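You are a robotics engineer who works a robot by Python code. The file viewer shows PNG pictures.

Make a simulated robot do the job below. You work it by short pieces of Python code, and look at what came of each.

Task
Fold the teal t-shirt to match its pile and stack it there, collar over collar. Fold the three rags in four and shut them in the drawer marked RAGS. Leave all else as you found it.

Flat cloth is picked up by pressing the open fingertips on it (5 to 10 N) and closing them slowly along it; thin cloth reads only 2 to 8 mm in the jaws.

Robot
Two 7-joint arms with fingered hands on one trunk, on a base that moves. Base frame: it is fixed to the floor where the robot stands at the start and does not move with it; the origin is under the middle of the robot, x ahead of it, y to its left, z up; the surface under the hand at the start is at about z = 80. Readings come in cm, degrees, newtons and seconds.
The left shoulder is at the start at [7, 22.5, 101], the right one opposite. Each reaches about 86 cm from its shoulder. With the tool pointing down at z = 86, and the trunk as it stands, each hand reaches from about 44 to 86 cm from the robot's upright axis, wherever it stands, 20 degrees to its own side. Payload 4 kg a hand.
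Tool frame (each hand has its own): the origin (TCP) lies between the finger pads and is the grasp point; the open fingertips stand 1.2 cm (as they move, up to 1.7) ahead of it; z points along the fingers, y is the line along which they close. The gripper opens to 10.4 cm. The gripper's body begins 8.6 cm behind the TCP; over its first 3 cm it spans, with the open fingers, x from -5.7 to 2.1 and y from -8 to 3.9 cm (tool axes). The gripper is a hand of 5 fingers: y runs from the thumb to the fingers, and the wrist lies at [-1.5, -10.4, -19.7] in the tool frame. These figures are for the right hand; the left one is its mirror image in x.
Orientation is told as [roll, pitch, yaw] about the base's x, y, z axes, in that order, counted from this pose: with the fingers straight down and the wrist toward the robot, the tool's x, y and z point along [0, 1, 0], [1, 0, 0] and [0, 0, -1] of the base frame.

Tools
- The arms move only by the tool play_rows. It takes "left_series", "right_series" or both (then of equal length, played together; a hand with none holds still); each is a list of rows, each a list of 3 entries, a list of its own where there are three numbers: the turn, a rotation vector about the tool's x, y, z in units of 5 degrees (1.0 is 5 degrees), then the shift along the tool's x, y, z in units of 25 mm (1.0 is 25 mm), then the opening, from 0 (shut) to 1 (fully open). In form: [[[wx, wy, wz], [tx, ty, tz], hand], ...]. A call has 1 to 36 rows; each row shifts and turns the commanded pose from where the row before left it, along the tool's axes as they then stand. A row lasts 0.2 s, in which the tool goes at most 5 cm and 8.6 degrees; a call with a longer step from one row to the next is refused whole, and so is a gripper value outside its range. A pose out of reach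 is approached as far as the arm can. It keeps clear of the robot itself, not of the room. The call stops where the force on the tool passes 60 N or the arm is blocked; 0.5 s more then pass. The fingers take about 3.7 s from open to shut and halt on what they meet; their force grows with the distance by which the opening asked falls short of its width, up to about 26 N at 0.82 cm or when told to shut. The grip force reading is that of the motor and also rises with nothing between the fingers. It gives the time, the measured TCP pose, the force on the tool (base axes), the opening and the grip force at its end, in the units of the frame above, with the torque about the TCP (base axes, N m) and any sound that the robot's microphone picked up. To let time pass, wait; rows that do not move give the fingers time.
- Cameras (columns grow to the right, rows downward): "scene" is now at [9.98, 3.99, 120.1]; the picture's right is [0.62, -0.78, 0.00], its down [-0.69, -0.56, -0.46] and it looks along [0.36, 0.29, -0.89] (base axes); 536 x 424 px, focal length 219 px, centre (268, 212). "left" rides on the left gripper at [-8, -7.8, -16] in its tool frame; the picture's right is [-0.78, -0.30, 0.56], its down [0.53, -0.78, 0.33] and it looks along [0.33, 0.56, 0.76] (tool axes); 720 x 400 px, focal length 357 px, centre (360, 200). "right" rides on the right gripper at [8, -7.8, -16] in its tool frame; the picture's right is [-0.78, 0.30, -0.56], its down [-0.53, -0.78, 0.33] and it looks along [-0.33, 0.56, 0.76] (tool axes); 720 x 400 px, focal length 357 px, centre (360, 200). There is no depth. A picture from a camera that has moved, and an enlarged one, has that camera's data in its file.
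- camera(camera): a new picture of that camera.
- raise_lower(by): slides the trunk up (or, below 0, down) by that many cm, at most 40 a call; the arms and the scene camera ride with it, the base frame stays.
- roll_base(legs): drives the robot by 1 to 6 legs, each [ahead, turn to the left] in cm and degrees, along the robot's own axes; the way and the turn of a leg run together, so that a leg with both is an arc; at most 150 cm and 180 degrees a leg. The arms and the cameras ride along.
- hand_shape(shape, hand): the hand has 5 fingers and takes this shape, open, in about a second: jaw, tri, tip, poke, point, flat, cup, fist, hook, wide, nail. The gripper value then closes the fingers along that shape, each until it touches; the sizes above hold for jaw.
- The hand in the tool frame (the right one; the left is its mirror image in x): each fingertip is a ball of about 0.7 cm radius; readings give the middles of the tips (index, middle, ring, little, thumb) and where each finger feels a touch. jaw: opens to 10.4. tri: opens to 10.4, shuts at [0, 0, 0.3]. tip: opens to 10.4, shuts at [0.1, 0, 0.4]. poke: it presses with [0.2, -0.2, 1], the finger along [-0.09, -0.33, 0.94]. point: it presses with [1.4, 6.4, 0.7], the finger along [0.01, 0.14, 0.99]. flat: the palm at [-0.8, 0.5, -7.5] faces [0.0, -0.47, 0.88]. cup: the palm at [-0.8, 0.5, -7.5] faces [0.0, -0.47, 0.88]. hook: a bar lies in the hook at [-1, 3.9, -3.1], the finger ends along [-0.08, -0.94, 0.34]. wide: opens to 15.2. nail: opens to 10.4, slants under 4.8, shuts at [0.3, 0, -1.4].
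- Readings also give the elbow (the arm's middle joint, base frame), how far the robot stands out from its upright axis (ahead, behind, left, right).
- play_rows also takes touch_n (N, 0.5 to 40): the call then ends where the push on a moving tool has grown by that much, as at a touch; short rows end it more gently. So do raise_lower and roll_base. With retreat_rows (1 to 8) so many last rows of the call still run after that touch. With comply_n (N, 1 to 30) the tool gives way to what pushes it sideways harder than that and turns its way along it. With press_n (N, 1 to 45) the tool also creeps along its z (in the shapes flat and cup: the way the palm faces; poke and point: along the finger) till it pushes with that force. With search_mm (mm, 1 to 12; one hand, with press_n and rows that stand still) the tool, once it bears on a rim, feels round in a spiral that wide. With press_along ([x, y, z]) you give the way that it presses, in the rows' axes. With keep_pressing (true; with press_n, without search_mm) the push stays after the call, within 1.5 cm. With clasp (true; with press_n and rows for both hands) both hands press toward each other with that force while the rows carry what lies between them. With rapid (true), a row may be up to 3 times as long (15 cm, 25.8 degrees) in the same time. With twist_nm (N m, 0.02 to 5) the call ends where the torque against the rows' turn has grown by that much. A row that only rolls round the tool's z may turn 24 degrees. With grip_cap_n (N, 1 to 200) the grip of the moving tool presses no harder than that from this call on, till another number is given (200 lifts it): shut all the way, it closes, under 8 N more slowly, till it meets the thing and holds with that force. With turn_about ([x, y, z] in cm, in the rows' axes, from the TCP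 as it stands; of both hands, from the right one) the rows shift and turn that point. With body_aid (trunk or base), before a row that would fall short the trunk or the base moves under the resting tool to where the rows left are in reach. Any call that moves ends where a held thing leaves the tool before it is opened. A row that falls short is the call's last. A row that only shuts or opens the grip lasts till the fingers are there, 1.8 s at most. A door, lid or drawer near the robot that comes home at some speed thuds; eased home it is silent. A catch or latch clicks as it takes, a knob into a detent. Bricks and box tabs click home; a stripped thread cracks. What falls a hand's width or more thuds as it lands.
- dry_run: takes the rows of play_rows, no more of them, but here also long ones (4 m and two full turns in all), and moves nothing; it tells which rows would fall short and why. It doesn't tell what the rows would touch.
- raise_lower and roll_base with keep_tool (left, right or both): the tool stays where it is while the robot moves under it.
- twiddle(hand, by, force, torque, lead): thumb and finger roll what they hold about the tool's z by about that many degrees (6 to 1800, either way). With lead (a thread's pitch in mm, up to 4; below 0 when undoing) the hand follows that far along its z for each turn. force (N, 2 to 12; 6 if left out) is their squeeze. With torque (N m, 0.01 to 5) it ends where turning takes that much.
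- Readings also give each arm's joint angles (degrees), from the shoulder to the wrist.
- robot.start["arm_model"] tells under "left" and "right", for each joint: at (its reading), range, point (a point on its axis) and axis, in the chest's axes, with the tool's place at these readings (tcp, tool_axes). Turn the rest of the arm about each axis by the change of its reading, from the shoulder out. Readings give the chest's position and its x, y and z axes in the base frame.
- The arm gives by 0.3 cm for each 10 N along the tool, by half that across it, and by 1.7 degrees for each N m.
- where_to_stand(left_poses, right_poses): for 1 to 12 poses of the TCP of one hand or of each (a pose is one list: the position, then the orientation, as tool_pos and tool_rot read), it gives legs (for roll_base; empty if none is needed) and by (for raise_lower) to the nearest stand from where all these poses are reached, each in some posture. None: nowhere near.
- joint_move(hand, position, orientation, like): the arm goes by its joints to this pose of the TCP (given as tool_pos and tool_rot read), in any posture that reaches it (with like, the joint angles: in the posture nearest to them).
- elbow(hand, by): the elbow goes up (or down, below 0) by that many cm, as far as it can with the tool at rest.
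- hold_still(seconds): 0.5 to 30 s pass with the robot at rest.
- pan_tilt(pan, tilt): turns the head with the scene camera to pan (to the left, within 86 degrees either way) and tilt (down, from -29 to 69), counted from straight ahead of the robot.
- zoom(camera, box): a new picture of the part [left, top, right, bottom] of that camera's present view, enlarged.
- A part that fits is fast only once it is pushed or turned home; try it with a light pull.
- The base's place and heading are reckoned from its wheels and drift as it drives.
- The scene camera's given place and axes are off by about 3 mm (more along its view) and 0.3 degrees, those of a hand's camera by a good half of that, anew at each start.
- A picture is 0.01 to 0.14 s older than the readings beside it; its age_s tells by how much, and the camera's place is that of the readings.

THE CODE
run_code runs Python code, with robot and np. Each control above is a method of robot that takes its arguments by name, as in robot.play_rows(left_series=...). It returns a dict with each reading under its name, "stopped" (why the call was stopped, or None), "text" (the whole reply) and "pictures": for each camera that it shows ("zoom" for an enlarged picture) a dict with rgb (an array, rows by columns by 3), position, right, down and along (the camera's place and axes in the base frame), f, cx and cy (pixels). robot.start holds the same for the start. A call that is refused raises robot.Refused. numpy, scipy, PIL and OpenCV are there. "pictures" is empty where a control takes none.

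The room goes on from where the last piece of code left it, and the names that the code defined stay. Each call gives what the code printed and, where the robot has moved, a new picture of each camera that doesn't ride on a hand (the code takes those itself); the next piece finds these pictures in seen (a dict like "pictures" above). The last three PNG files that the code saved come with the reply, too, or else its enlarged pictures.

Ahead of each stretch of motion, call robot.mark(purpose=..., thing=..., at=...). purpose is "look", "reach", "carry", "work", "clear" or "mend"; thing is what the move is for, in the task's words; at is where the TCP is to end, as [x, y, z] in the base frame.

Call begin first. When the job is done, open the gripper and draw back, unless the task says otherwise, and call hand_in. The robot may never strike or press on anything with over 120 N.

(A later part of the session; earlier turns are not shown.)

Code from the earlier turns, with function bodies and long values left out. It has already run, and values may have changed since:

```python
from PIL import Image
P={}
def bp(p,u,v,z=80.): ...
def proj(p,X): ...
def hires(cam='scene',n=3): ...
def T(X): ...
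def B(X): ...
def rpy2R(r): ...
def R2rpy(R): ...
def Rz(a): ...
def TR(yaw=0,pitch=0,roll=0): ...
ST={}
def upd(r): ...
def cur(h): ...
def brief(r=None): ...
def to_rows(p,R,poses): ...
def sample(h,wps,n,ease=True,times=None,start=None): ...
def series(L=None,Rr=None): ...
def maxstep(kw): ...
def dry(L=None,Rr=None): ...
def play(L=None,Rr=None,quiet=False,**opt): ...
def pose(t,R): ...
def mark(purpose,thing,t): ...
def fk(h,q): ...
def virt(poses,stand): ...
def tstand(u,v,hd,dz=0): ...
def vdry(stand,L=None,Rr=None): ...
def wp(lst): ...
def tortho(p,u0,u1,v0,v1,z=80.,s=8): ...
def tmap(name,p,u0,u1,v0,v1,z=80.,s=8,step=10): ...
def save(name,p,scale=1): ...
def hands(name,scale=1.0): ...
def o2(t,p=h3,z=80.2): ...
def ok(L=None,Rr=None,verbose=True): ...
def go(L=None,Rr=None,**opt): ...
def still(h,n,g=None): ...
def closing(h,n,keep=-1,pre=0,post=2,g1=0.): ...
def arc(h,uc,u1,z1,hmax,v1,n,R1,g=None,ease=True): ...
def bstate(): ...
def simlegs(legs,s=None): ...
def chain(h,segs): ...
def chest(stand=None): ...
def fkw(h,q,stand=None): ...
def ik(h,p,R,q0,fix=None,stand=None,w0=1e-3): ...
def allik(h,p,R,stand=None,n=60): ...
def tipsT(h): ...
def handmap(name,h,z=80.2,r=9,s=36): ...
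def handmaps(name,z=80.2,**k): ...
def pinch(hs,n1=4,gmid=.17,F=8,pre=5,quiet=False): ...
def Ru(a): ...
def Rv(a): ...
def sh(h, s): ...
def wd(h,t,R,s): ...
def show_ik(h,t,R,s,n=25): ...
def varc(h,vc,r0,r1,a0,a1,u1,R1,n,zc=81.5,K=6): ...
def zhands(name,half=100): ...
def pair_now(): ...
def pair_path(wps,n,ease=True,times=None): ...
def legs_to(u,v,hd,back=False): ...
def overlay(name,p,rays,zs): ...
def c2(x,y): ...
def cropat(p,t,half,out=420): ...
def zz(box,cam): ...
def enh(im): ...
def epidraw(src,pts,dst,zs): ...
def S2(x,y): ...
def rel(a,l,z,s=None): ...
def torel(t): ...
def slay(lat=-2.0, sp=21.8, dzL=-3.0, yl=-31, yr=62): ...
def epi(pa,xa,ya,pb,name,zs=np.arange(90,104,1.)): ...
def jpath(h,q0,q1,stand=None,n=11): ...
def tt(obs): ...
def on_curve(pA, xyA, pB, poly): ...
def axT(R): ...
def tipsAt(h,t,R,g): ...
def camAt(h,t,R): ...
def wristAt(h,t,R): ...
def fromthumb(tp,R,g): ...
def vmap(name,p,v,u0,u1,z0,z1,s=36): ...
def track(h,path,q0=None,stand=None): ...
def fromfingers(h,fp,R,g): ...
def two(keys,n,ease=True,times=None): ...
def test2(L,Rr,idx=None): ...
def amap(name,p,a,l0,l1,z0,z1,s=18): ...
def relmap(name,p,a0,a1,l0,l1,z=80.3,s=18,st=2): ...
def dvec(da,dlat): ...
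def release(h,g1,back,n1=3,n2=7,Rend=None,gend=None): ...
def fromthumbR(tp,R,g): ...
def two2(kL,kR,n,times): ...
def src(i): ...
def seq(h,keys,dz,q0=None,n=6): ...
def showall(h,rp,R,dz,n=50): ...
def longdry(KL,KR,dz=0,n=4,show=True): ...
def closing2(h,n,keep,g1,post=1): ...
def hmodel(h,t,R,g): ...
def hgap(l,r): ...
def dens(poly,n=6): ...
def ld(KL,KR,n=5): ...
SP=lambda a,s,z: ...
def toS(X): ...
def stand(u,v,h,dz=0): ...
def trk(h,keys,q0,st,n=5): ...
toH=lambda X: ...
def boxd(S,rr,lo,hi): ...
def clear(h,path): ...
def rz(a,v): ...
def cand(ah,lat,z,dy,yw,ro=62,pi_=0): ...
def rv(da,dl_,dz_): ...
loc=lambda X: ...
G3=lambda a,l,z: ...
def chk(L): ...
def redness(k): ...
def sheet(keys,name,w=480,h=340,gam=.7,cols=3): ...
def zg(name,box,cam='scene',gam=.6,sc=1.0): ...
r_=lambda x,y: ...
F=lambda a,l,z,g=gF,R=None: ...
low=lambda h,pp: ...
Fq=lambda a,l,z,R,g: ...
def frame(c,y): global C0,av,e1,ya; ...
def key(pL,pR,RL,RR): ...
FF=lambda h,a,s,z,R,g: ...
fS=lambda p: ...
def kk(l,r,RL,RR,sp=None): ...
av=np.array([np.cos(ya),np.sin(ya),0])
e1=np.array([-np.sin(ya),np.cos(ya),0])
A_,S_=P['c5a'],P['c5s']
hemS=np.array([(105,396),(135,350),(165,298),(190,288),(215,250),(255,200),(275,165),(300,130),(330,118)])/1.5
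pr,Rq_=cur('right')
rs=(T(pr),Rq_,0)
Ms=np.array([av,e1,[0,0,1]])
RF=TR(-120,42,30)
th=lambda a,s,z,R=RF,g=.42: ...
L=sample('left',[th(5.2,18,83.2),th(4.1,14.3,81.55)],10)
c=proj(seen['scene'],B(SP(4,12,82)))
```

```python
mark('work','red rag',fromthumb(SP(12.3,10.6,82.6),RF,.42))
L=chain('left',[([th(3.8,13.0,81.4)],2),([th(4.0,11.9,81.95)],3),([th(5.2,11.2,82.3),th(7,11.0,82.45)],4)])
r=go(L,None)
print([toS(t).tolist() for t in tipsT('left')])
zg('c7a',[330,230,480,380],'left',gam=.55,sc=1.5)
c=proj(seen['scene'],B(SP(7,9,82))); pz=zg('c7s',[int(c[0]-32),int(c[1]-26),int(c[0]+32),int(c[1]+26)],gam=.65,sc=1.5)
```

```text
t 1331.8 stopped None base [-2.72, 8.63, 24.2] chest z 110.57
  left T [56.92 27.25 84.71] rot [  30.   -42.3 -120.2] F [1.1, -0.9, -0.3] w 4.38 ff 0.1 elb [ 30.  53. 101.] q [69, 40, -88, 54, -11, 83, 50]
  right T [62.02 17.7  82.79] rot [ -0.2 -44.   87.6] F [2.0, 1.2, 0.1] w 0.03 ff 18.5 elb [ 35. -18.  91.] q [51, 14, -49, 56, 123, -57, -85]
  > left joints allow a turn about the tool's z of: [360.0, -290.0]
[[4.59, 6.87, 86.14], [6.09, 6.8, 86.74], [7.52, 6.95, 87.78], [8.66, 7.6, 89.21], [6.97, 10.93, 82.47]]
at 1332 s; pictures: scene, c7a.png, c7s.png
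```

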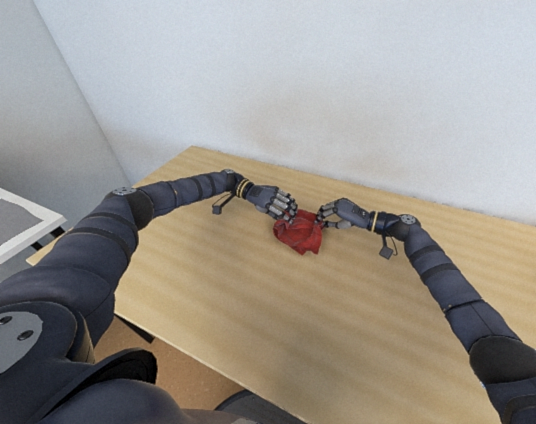

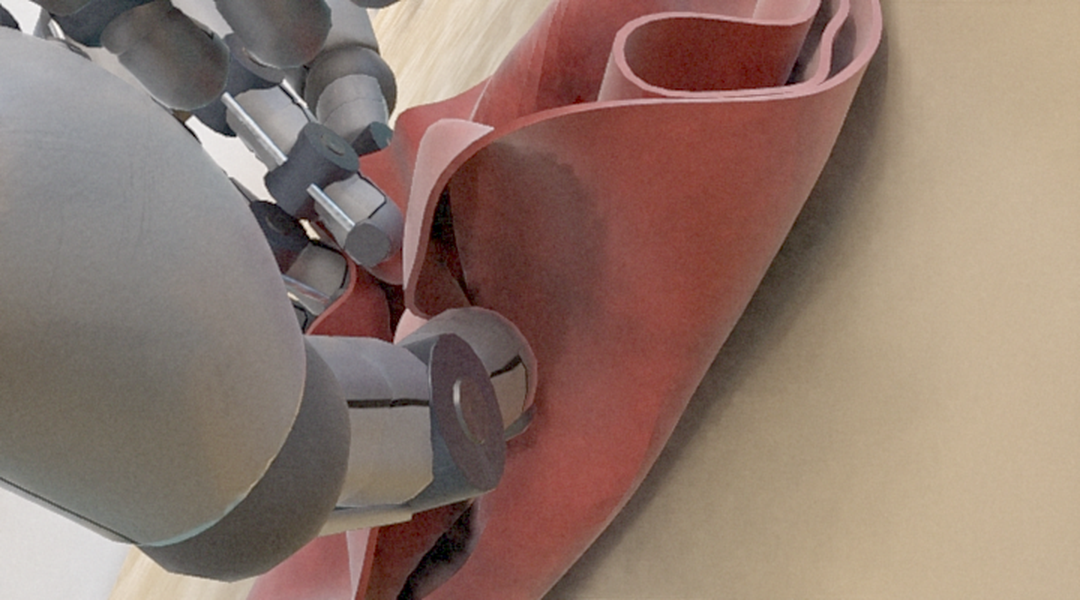

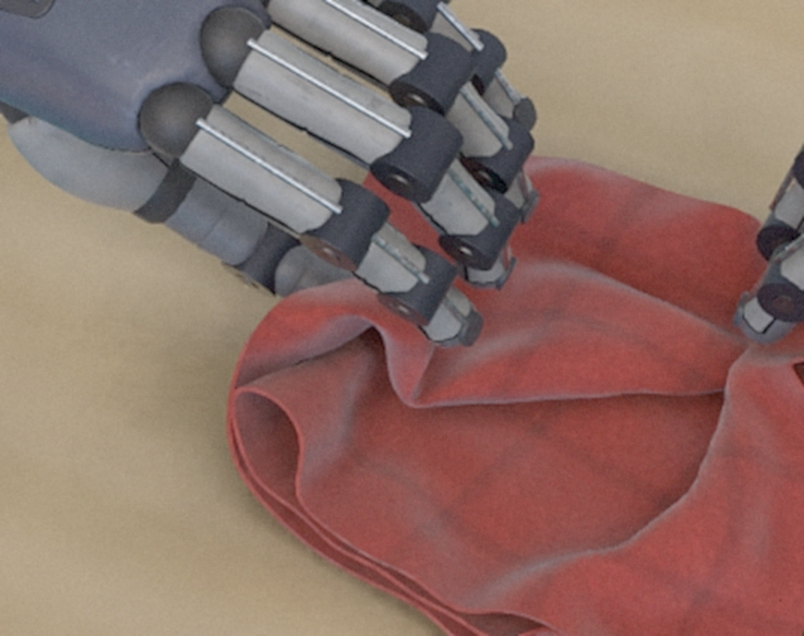

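```python
pl_=robot.camera(camera='left')['pictures']['left']; P['c7l']=pl_
im=pl_['rgb'].astype(float); Image.fromarray((255*(im/255)**.55).astype(np.uint8)).resize((1260,700)).save('c7l.png')
zg('c7b',[80,20,400,300],'right',gam=.6,sc=1.4)
```

```text
at 1332 s; pictures: c7l.png, c7b.png
```

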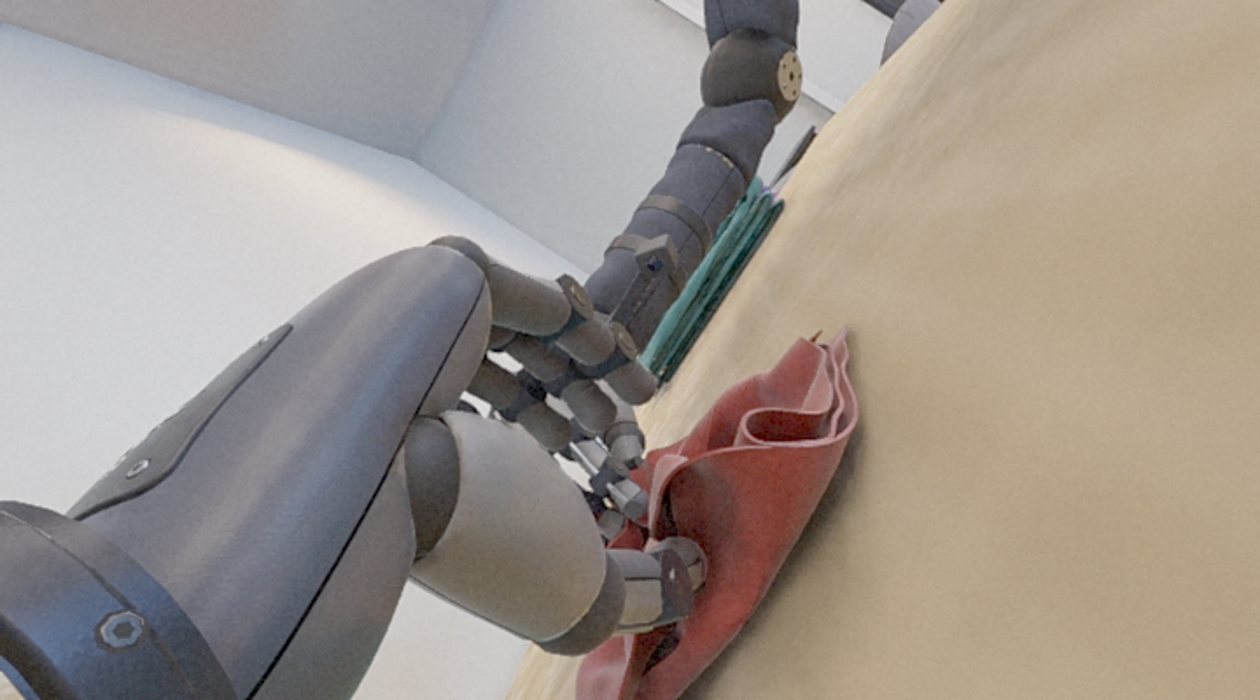

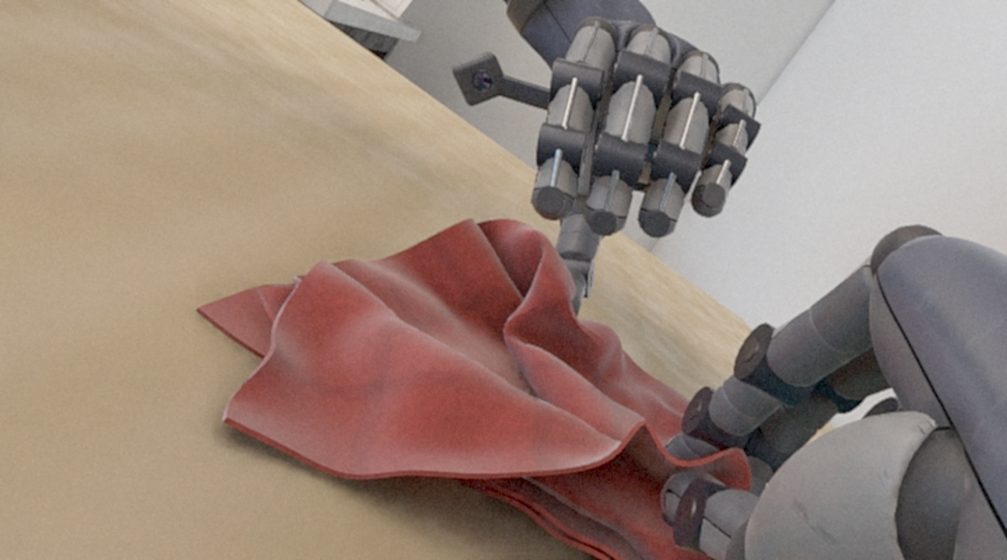

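```python
L=chain('left',[([th(7.3,10.2,83.4)],3),([th(9.3,9.6,83.7)],4)])
pr,Rq_=cur('right'); rs=(T(pr),Rq_,0); print(min(hgap((T(a[0]),a[1],a[2]),rs)[0] for a in L))
r=go(L,None)
print([toS(t).tolist() for t in tipsT('left')])
zg('c8a',[310,220,500,400],'left',gam=.55,sc=1.5)
zg('c8b',[80,20,400,300],'right',gam=.6,sc=1.4)
c=proj(seen['scene'],B(SP(7,9,82))); pz=zg('c8s',[int(c[0]-32),int(c[1]-26),int(c[0]+32),int(c[1]+26)],gam=.65,sc=1.5)
```

```text
4.2
t 1333.7 stopped None base [-2.72, 8.63, 24.2] chest z 110.57
  left T [59.13 25.82 85.84] rot [  30.3  -42.  -120.4] F [0.7, -0.9, -1.5] w 4.38 ff 0.0 elb [ 32.  51. 101.] q [70, 35, -87, 48, -11, 84, 52]
  right T [62.03 17.7  82.78] rot [ -0.2 -44.   87.6] F [2.1, 1.2, 0.1] w 0.03 ff 17.8 elb [ 35. -18.  91.] q [51, 14, -49, 56, 123, -57, -85]
  > left joints allow a turn about the tool's z of: [360.0, -290.0]
[[6.9, 5.62, 87.26], [8.39, 5.54, 87.86], [9.82, 5.69, 88.91], [10.95, 6.33, 90.35], [9.3, 9.68, 83.61]]
at 1334 s; pictures: scene, c8a.png, c8b.png, c8s.png
```

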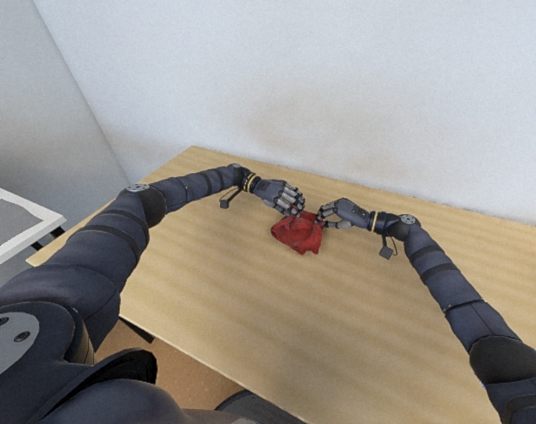

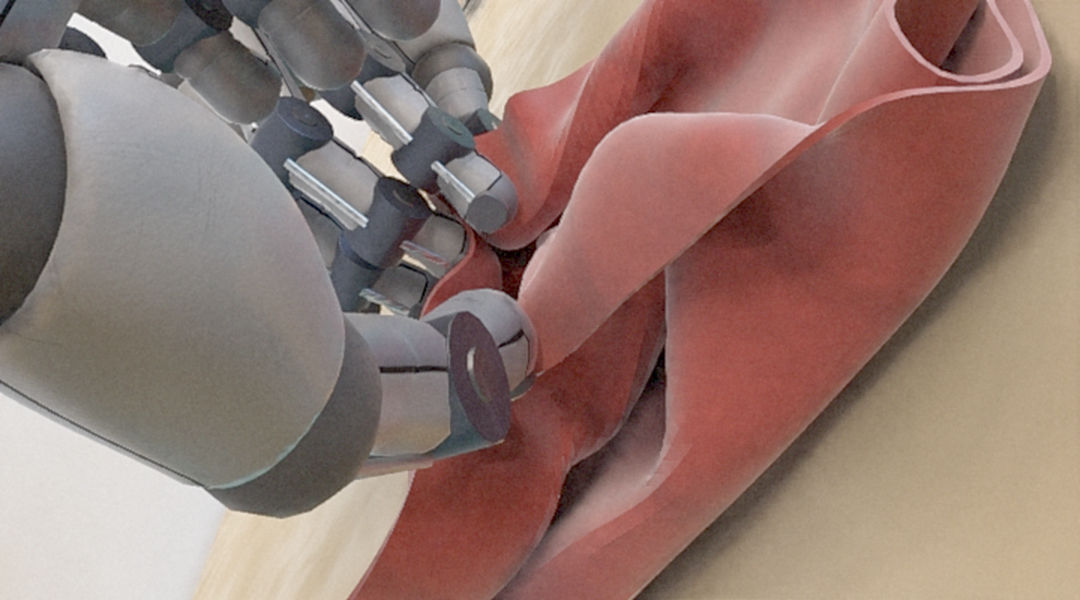

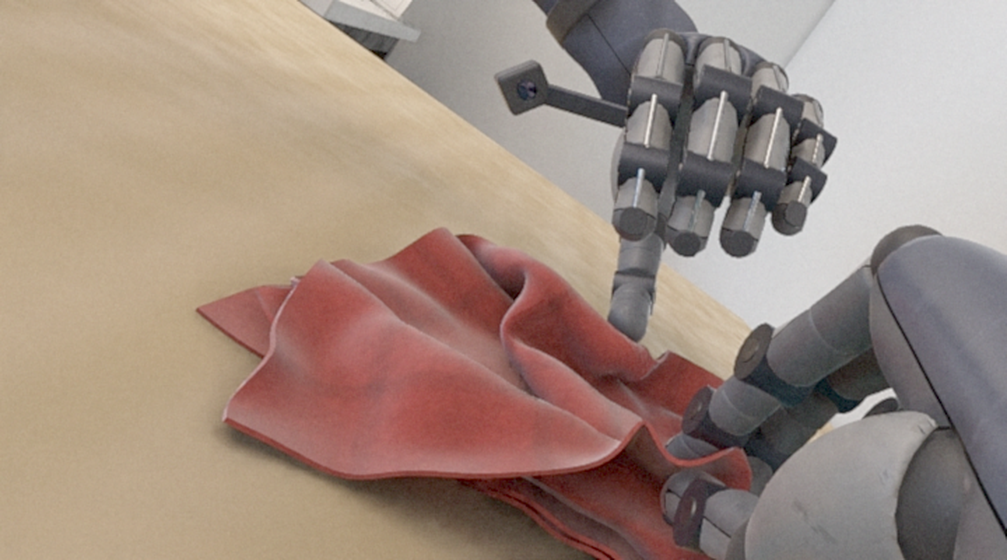

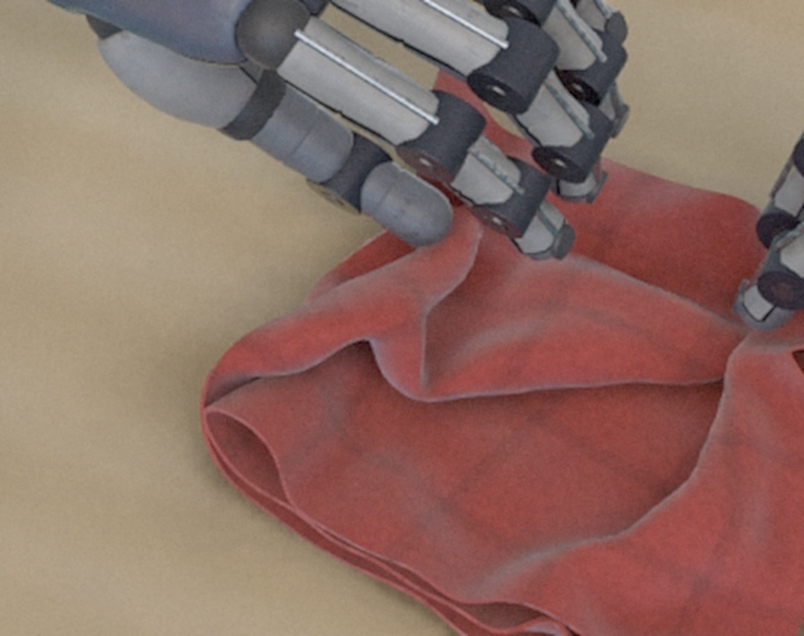

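```python
pl_=robot.camera(camera='left')['pictures']['left']; P['c8l']=pl_
im=pl_['rgb'].astype(float); Image.fromarray((255*(im/255)**.55).astype(np.uint8)).resize((1260,700)).save('c8l.png')
zg('c8c',[230,130,370,240],'right',gam=.55,sc=1.4)
c=proj(seen['scene'],B(SP(12,10,83))); pz=zg('c8t',[int(c[0]-16),int(c[1]-14),int(c[0]+18),int(c[1]+14)],gam=.65,sc=1.5)
```

```text
at 1334 s; pictures: c8l.png, c8c.png, c8t.png
```

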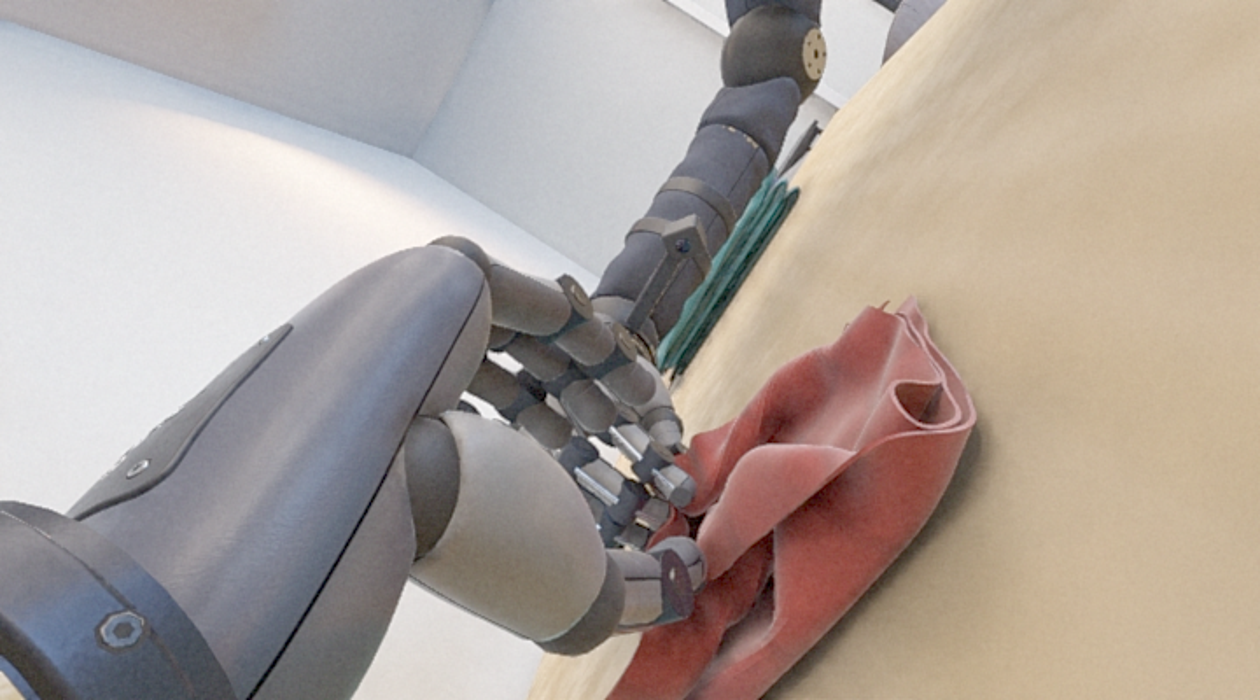

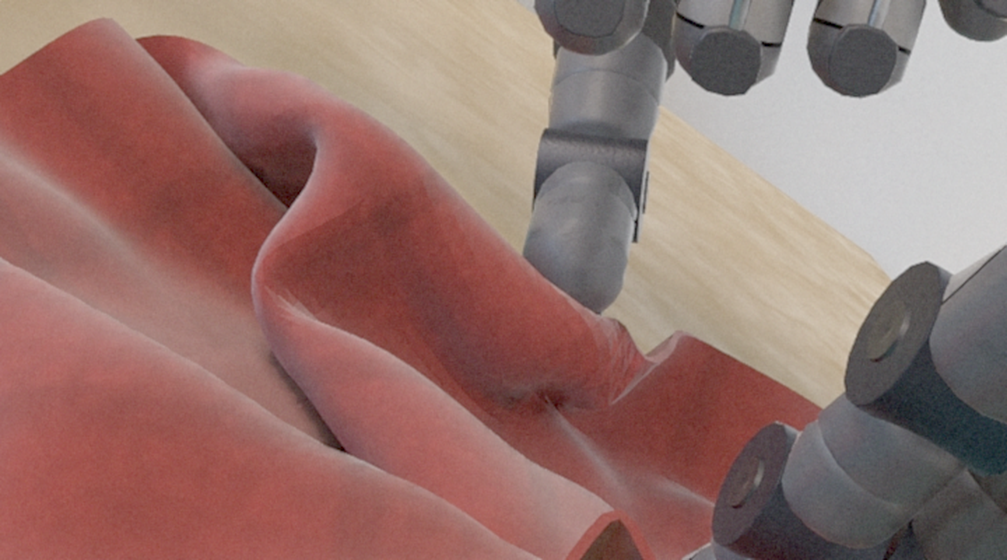

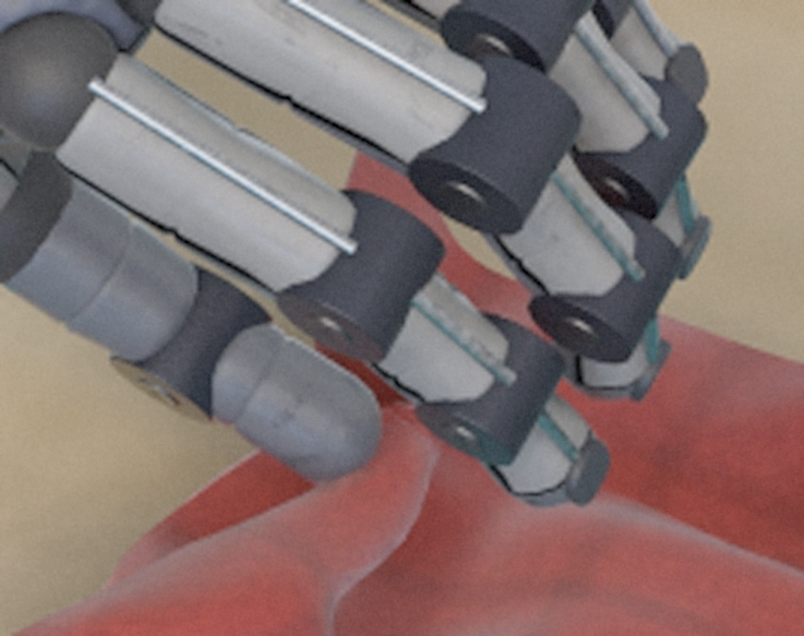

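```python
L=sample('left',[th(9.6,12.0,84.2),th(11.8,15.0,83.3)],8)
print(test2(L,None))
r=go(L,None)
print([toS(t).tolist() for t in tipsT('left')])
zg('c9a',[310,200,520,400],'left',gam=.55,sc=1.5)
zg('c9b',[200,110,400,260],'right',gam=.6,sc=1.4)
c=proj(seen['scene'],B(SP(8,8,82))); pz=zg('c9s',[int(c[0]-32),int(c[1]-26),int(c[0]+32),int(c[1]+26)],gam=.65,sc=1.5)
```

```text
left [[71, 35, -87, 44, -11, 88, 52], [72, 32, -87, 36, -11, 93, 51], [72, 24, -87, 17, -12, 104, 49], [72, 20, -87, 9, -12, 107, 48]] elb z [101, 101, 101, 100] maxerr 0.14
True
t 1335.9 stopped None base [-2.72, 8.63, 24.2] chest z 110.41
  left T [61.98 30.9  85.43] rot [  29.9  -41.9 -119.9] F [0.6, -1.2, 0.0] w 4.38 ff 0.1 elb [ 36.  42. 101.] q [72, 18, -83, 6, -16, 109, 48]
  right T [62.03 17.72 82.8 ] rot [ -0.2 -44.   87.6] F [2.4, 1.0, -0.7] w 0.03 ff 18.5 elb [ 35. -18.  91.] q [52, 14, -49, 56, 123, -57, -85]
  > left joints allow a turn about the tool's z of: [0.0, 0.0]
[[9.35, 10.9, 86.85], [10.85, 10.83, 87.44], [12.28, 10.98, 88.48], [13.41, 11.62, 89.92], [11.72, 14.99, 83.2]]
at 1336 s; pictures: scene, c9a.png, c9b.png, c9s.png
```

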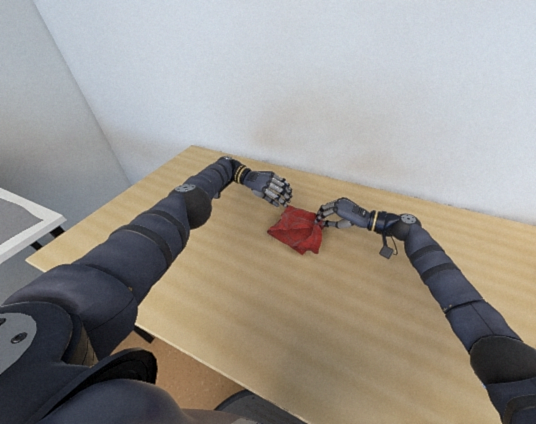

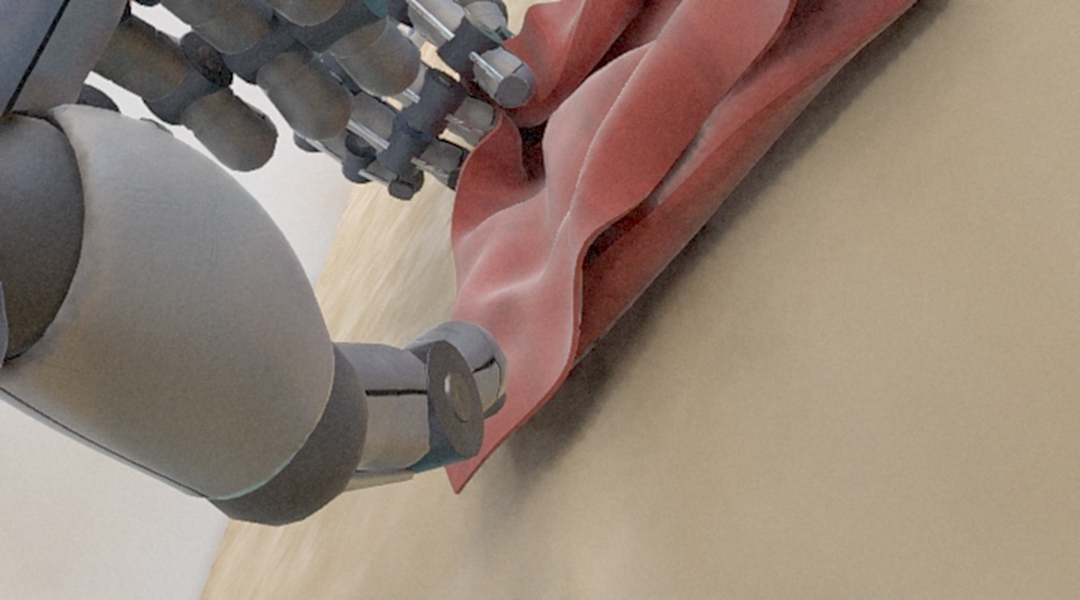

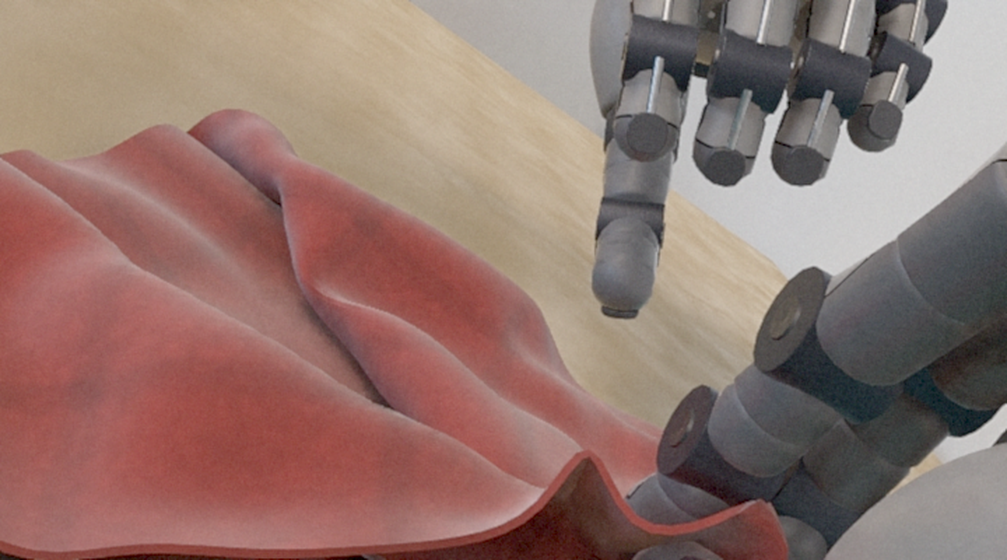

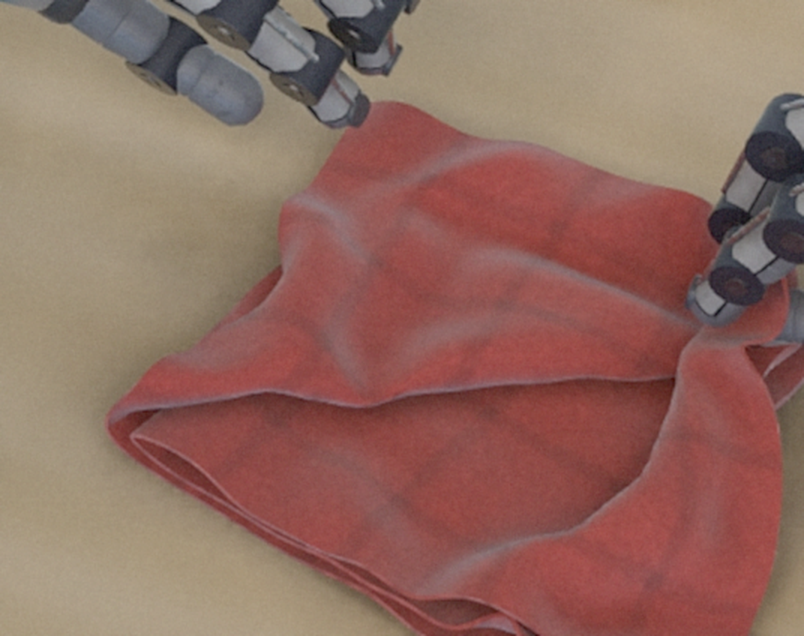

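```python
A_,S_=P['c9a'],P['c9s']
hemS=np.array([(165,358),(215,335),(260,305),(283,270),(280,235),(285,200),(310,185),(335,150),(360,115),(385,100)])/1.5
for xy in [(700,130),(660,185),(620,218),(585,250),(578,290),(578,340),(560,385),(520,425),(490,458)]:
    o=on_curve(A_,np.array(xy)/1.5,S_,hemS); print('hem',xy,round(o[0],1),toS(o[1]),o[2]*1.5)
for xy in [(458,493),(590,350),(700,232),(800,115)]:
    print(xy,[toS(T(bp(A_,xy[0]/1.5,xy[1]/1.5,z))).round(1).tolist() for z in (80.2,80.6,81,81.5)])
X=tt([(A_,458/1.5,493/1.5),(P['c5a'],446/1.5,395/1.5)]); print('corner if unmoved',toS(X[0]),X[1])
print('cam',toS(T(A_['position'])))
```

```text
hem (700, 130) 0.1 [ 7.06 11.76 81.47] [264. 300.]
hem (660, 185) 0.4 [ 8.31 11.84 81.46] [283.5 268.5]
hem (620, 218) 0.4 [ 9.11 12.34 81.84] [280.5 232.5]
hem (585, 250) 0.1 [ 9.87 12.64 82.08] [283.5 205.5]
hem (578, 290) 0.3 [10.56 12.77 81.77] [291.  196.5]
hem (578, 340) 0.1 [11.35 12.87 81.25] [300.  190.5]
hem (560, 385) 0.4 [12.32 12.86 80.99] [316.5 177. ]
hem (520, 425) 0.3 [13.52 12.83 81.1 ] [336.  148.5]
hem (490, 458) 0.2 [14.47 12.82 81.16] [351. 126.]
(458, 493) [[17.6, 10.0, 80.2], [16.8, 11.1, 80.6], [16.0, 12.2, 81.0], [15.0, 13.6, 81.5]]
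(590, 350) [[12.4, 10.8, 80.2], [11.9, 11.9, 80.6], [11.3, 13.0, 81.0], [10.7, 14.3, 81.5]]
(700, 232) [[8.8, 11.5, 80.2], [8.4, 12.5, 80.6], [8.1, 13.6, 81.0], [7.7, 14.8, 81.5]]
(800, 115) [[5.8, 11.7, 80.2], [5.7, 12.7, 80.6], [5.5, 13.8, 81.0], [5.3, 15.0, 81.5]]
corner if unmoved [13.67 14.93 81.84] [array([11.5, -5.4]), array([-4.6,  2.9])]
cam [ 2.57 30.75 87.65]
at 1336 s; pictures: none, as the robot has not moved
```

```python
RF2=TR(-104,42,30)
t2=lambda a,s,z,g=.42:(fromthumb(SP(a,s,z),RF2,g),RF2,g)
L=chain('left',[([t2(10.2,14.6,81.4),t2(10.15,13.6,80.98)],6),([t2(10.25,12.55,80.95)],3),([t2(12,12.2,80.92),t2(13.6,11.85,80.92)],6)])
pr,Rq_=cur('right'); rs=(T(pr),Rq_,0); print(test2(L,None),min(hgap((T(a[0]),a[1],a[2]),rs)[0] for a in L),low('left',L))
r=go(L[:9],None)
print([toS(t).tolist() for t in tipsT('left')])
zg('d1a',[320,240,480,390],'left',gam=.55,sc=1.5)
c=proj(seen['scene'],B(SP(11,11,82))); pz=zg('d1s',[int(c[0]-20),int(c[1]-16),int(c[0]+20),int(c[1]+16)],gam=.65,sc=1.5)
```

```text
left [[69, 18, -81, 2, -14, 105, 47], [68, 16, -80, 2, -14, 101, 47], [68, 15, -79, 2, -14, 99, 47], [69, 14, -79, 2, -14, 97, 48]] elb z [99, 98, 98, 99] maxerr 4.99
True 5.2 80.1
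t 1338.2 stopped None base [-2.72, 8.63, 24.2] chest z 110.63
  left T [60.85 28.42 83.12] rot [  29.8  -41.7 -103.8] F [1.0, 0.3, -0.3] w 4.33 ff 0.0 elb [ 28.  54. 100.] q [65, 43, -84, 59, -9, 66, 50]
  right T [62.02 17.7  82.79] rot [ -0.2 -44.   87.6] F [1.1, 1.1, -0.3] w 0.03 ff 18.6 elb [ 35. -18.  92.] q [51, 14, -49, 56, 123, -57, -85]
  > left_touch: [-, -, -, -, [-0.28, -3.3, 1.13]]
  > left joints allow a turn about the tool's z of: [240.0, -250.0]
[[9.09, 8.04, 84.53], [10.55, 8.38, 85.13], [11.88, 8.92, 86.17], [12.8, 9.84, 87.61], [10.34, 12.45, 80.97]]
at 1338 s; pictures: scene, d1a.png, d1s.png
```

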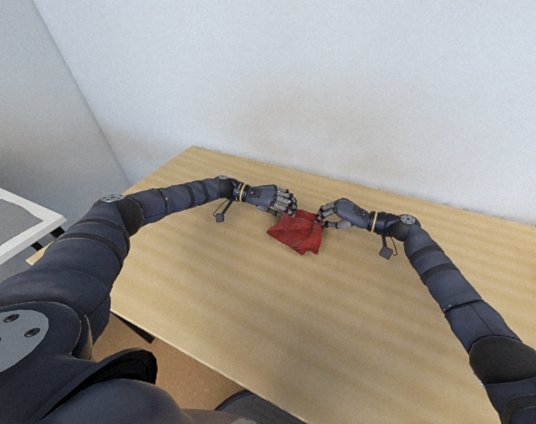

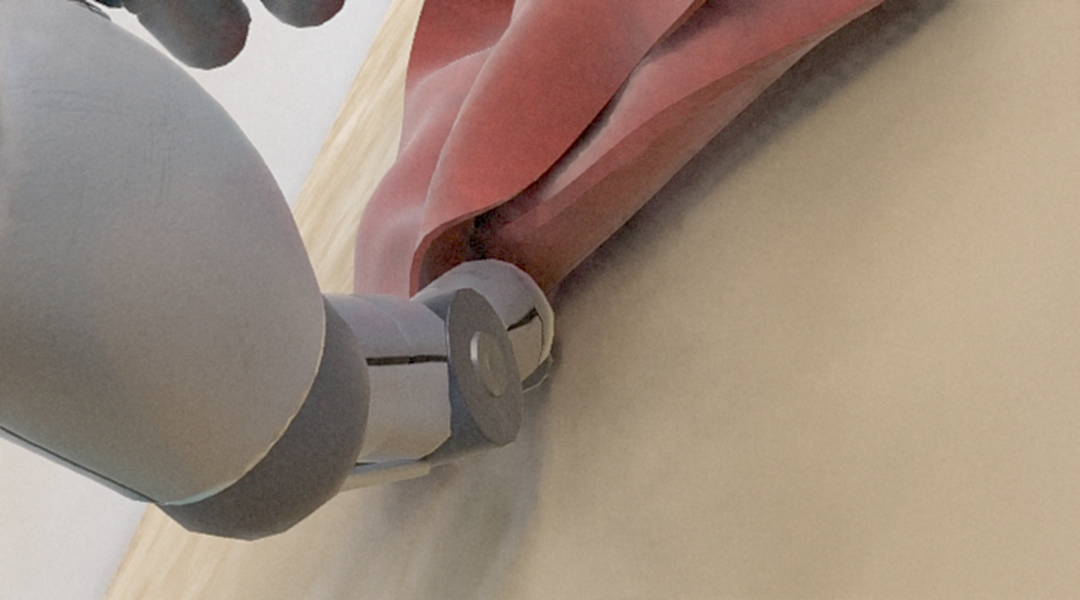

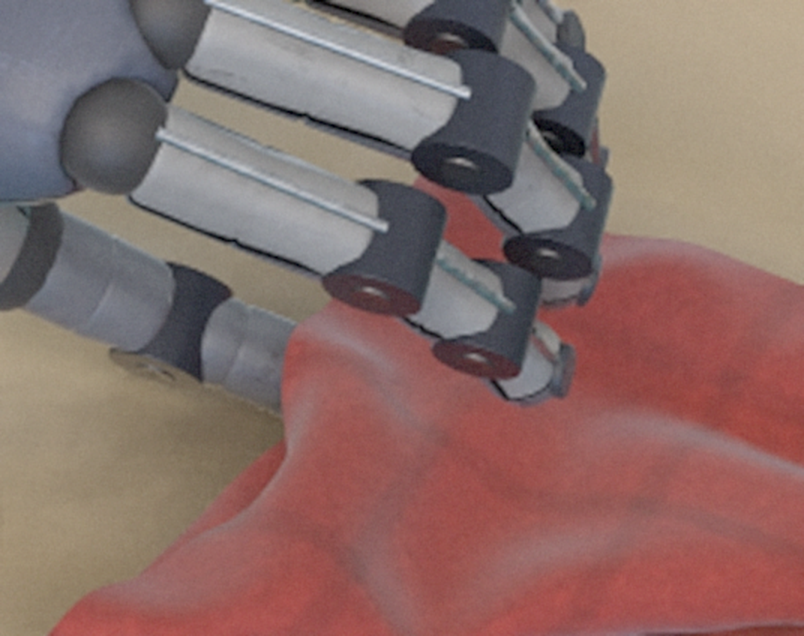

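```python
L=chain('left',[([t2(12,12.15,81.0),t2(13.5,11.8,81.05)],7)])
print(test2(L,None))
r=go(L,None)
print([toS(t).tolist() for t in tipsT('left')])
zg('d2a',[320,240,480,390],'left',gam=.55,sc=1.5)
c=proj(seen['scene'],B(SP(13,11,82))); pz=zg('d2s',[int(c[0]-20),int(c[1]-16),int(c[0]+20),int(c[1]+16)],gam=.65,sc=1.5)
zg('d2b',[260,130,420,260],'right',gam=.6,sc=1.4)
```

```text
left [[65, 41, -84, 55, -9, 67, 50], [66, 39, -84, 52, -9, 69, 50], [66, 37, -84, 49, -9, 70, 50], [66, 36, -84, 47, -9, 71, 51]] elb z [99, 99, 99, 99] maxerr 0.0
True
t 1340.0 stopped None base [-2.72, 8.63, 24.2] chest z 110.63
  left T [64.05 27.31 83.24] rot [  30.2  -42.1 -104.1] F [1.4, -1.0, 0.2] w 4.42 ff 0.1 elb [ 31.  51. 100.] q [66, 36, -83, 47, -9, 71, 50]
  right T [62.03 17.7  82.79] rot [ -0.2 -44.   87.6] F [1.2, 1.0, -0.3] w 0.03 ff 18.1 elb [ 35. -18.  92.] q [51, 14, -49, 56, 123, -57, -85]
  > left_touch: [-, -, -, -, [-0.41, -3.41, 1.21]]
  > left joints allow a turn about the tool's z of: [240.0, -260.0]
[[12.37, 7.2, 84.67], [13.82, 7.54, 85.27], [15.15, 8.08, 86.31], [16.06, 9.02, 87.75], [13.58, 11.77, 80.93]]
at 1340 s; pictures: scene, d2a.png, d2s.png, d2b.png
```

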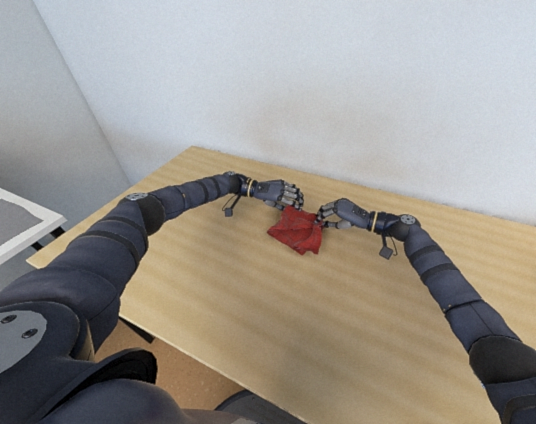

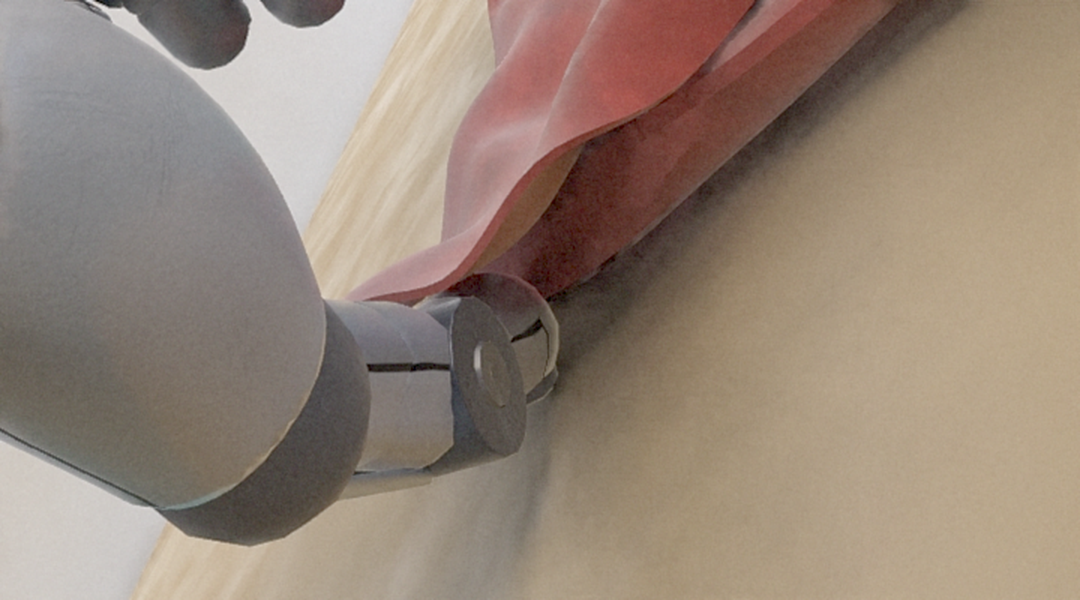

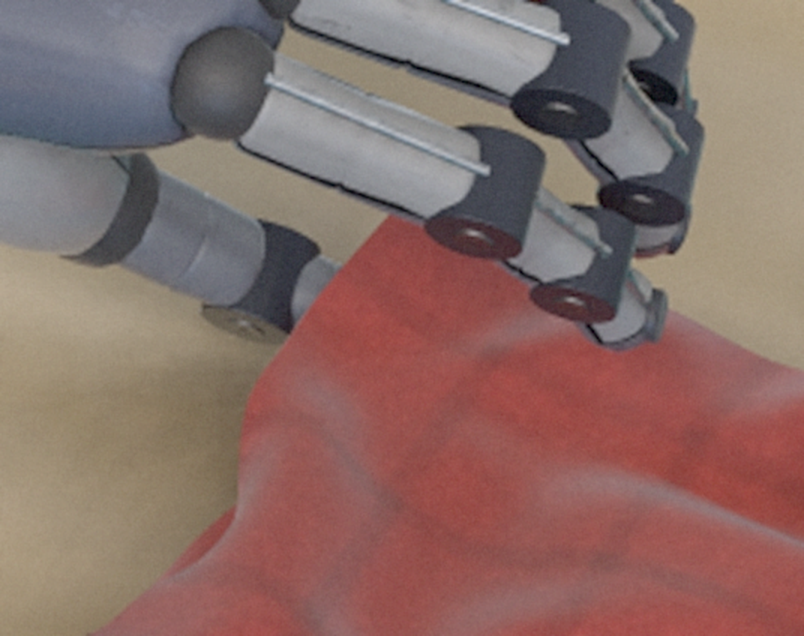

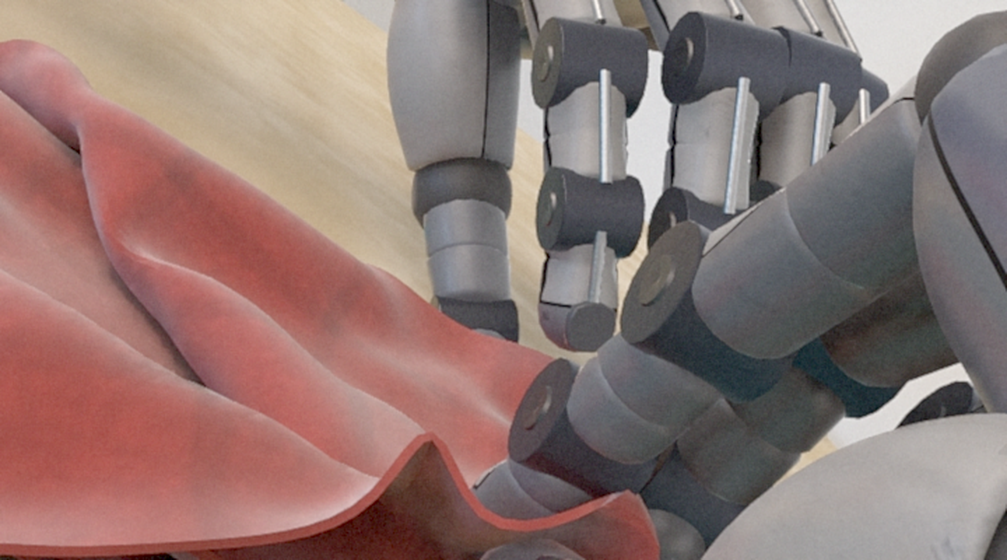

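```python
L=chain('left',[([t2(13.3,11.9,81.9,.36)],3),([t2(12.9,10.8,82.8,.24)],4),([t2(12.7,10.5,82.9,0)],6)]); L+=[L[-1]]*2
pr,Rq_=cur('right'); rs=(T(pr),Rq_,0); print(test2(L,None),min(hgap((T(a[0]),a[1],a[2]),rs)[0] for a in L))
r=go(L,None,grip_cap_n=17)
print([toS(t).tolist() for t in tipsT('left')],np.round(ST['left_fingertips'],2)[[0,1,4]])
zg('d3a',[320,220,480,370],'left',gam=.55,sc=1.5)
c=proj(seen['scene'],B(SP(11,9,83))); pz=zg('d3s',[int(c[0]-24),int(c[1]-20),int(c[0]+24),int(c[1]+20)],gam=.65,sc=1.5)
```

```text
left [[67, 37, -84, 49, -10, 70, 51], [67, 38, -84, 51, -10, 69, 52], [66, 38, -83, 50, -9, 70, 51], [66, 37, -83, 49, -9, 70, 51]] elb z [100, 100, 99, 99] maxerr 0.0
True 5.4
t 1343.5 stopped None base [-2.72, 8.63, 24.2] chest z 110.63
  left T [63.52 27.77 83.55] rot [  30.2  -42.1 -104.1] F [1.4, -1.3, 0.6] w 0.0 ff 10.2 elb [ 31.  52. 100.] q [66, 37, -83, 49, -10, 70, 51]
  right T [62.03 17.71 82.79] rot [ -0.2 -44.   87.6] F [1.2, 1.0, -0.4] w 0.03 ff 18.0 elb [ 35. -18.  92.] q [51, 14, -49, 56, 123, -57, -85]
  > left_mean force: [1.29, -1.35, 0.58]
  > right_mean force: [1.19, 1.03, -0.38]
  > left joints allow a turn about the tool's z of: [240.0, -260.0]
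[[12.05, 9.37, 83.36], [13.67, 9.72, 83.88], [15.09, 10.58, 84.6], [15.81, 11.61, 85.88], [12.98, 10.49, 82.79]] [[-0.65  0.49  0.43]
 [ 1.09  0.39  0.52]
 [ 0.2  -0.82  0.44]]
at 1344 s; pictures: scene, d3a.png, d3s.png
```

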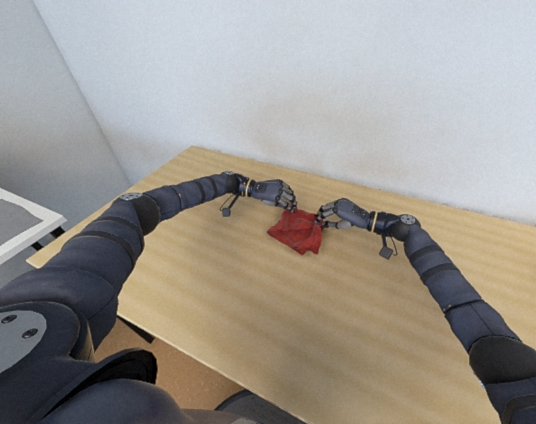

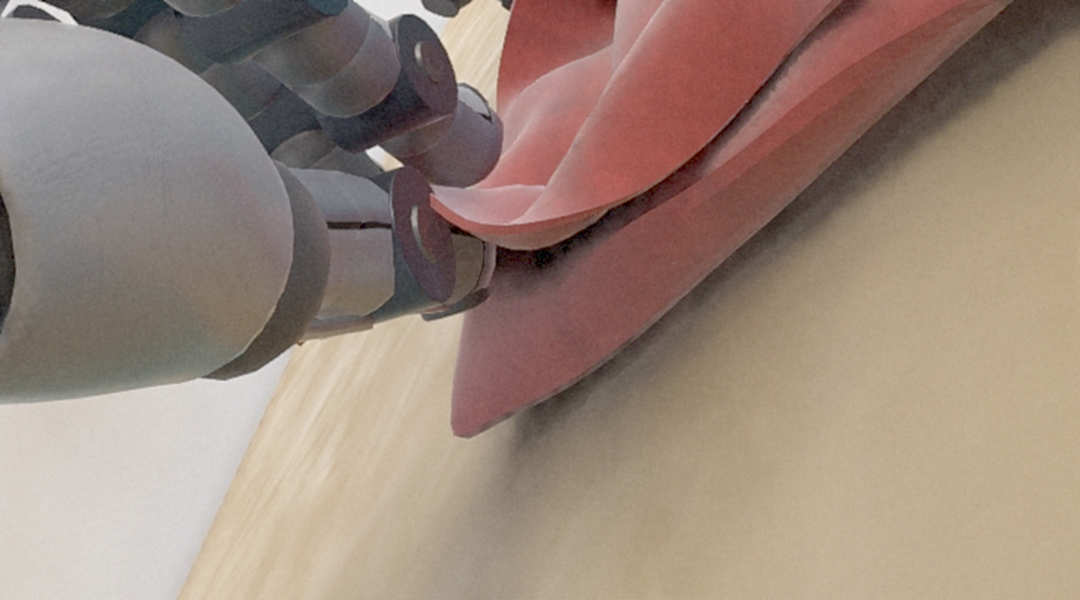

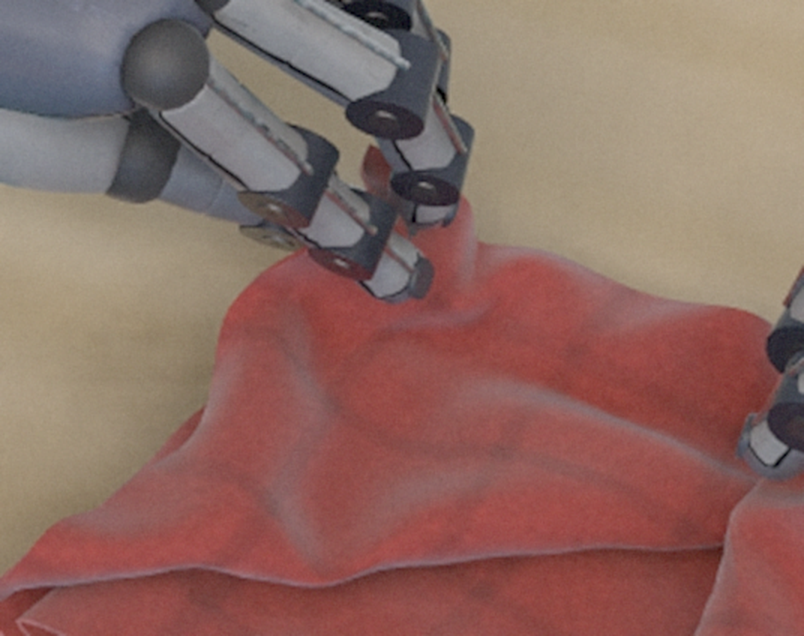

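```python
tp=T(cur('left')[0]); print(toS(tp))
mark('work','red rag',SP(2.3,0.3,83))
L=sample('left',[(SP(11.0,9.2,86.5),TR(-104,32,27),0),(SP(6.8,6.3,89.0),TR(-106,12,20),0)],10)
pr,Rq_=cur('right'); rs=(T(pr),Rq_,0); print(test2(L,None),min(hgap((T(a[0]),a[1],a[2]),rs)[0] for a in L))
r=go(L,None)
print(np.round(ST['left_fingertips'],2)[[0,1,4]])
zg('d4a',[260,160,580,400],'left',gam=.6,sc=1.5)
zg('d4b',[60,20,480,360],'right',gam=.6,sc=1.3)
c=proj(seen['scene'],B(SP(7,6,83))); pz=zg('d4s',[int(c[0]-36),int(c[1]-30),int(c[0]+36),int(c[1]+30)],gam=.65,sc=1.5)
```

```text
[12.52 10.14 83.55]
left [[72, 42, -87, 61, -16, 63, 58], [82, 45, -95, 73, -26, 57, 69], [89, 45, -100, 80, -33, 54, 77], [92, 45, -102, 83, -36, 53, 82]] elb z [102, 107, 109, 111] maxerr 0.01
True 4.4
t 1346.4 stopped None base [-2.72, 8.63, 24.2] chest z 110.63
  left T [57.5  24.45 88.96] rot [  19.8  -12.2 -105.9] F [1.4, -0.5, -1.1] w 0.0 ff 16.6 elb [ 30.  55. 111.] q [92, 45, -102, 83, -37, 53, 82]
  right T [62.02 17.73 82.79] rot [ -0.2 -44.   87.6] F [0.9, 1.0, 0.0] w 0.03 ff 18.0 elb [ 35. -18.  92.] q [51, 14, -49, 56, 123, -57, -85]
  > left joints allow a turn about the tool's z of: [350.0, -60.0]
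[[-0.73  0.29  0.4 ]
 [ 1.08  0.55  0.59]
 [ 0.25 -0.4   0.37]]
at 1346 s; pictures: scene, d4a.png, d4b.png, d4s.png
```

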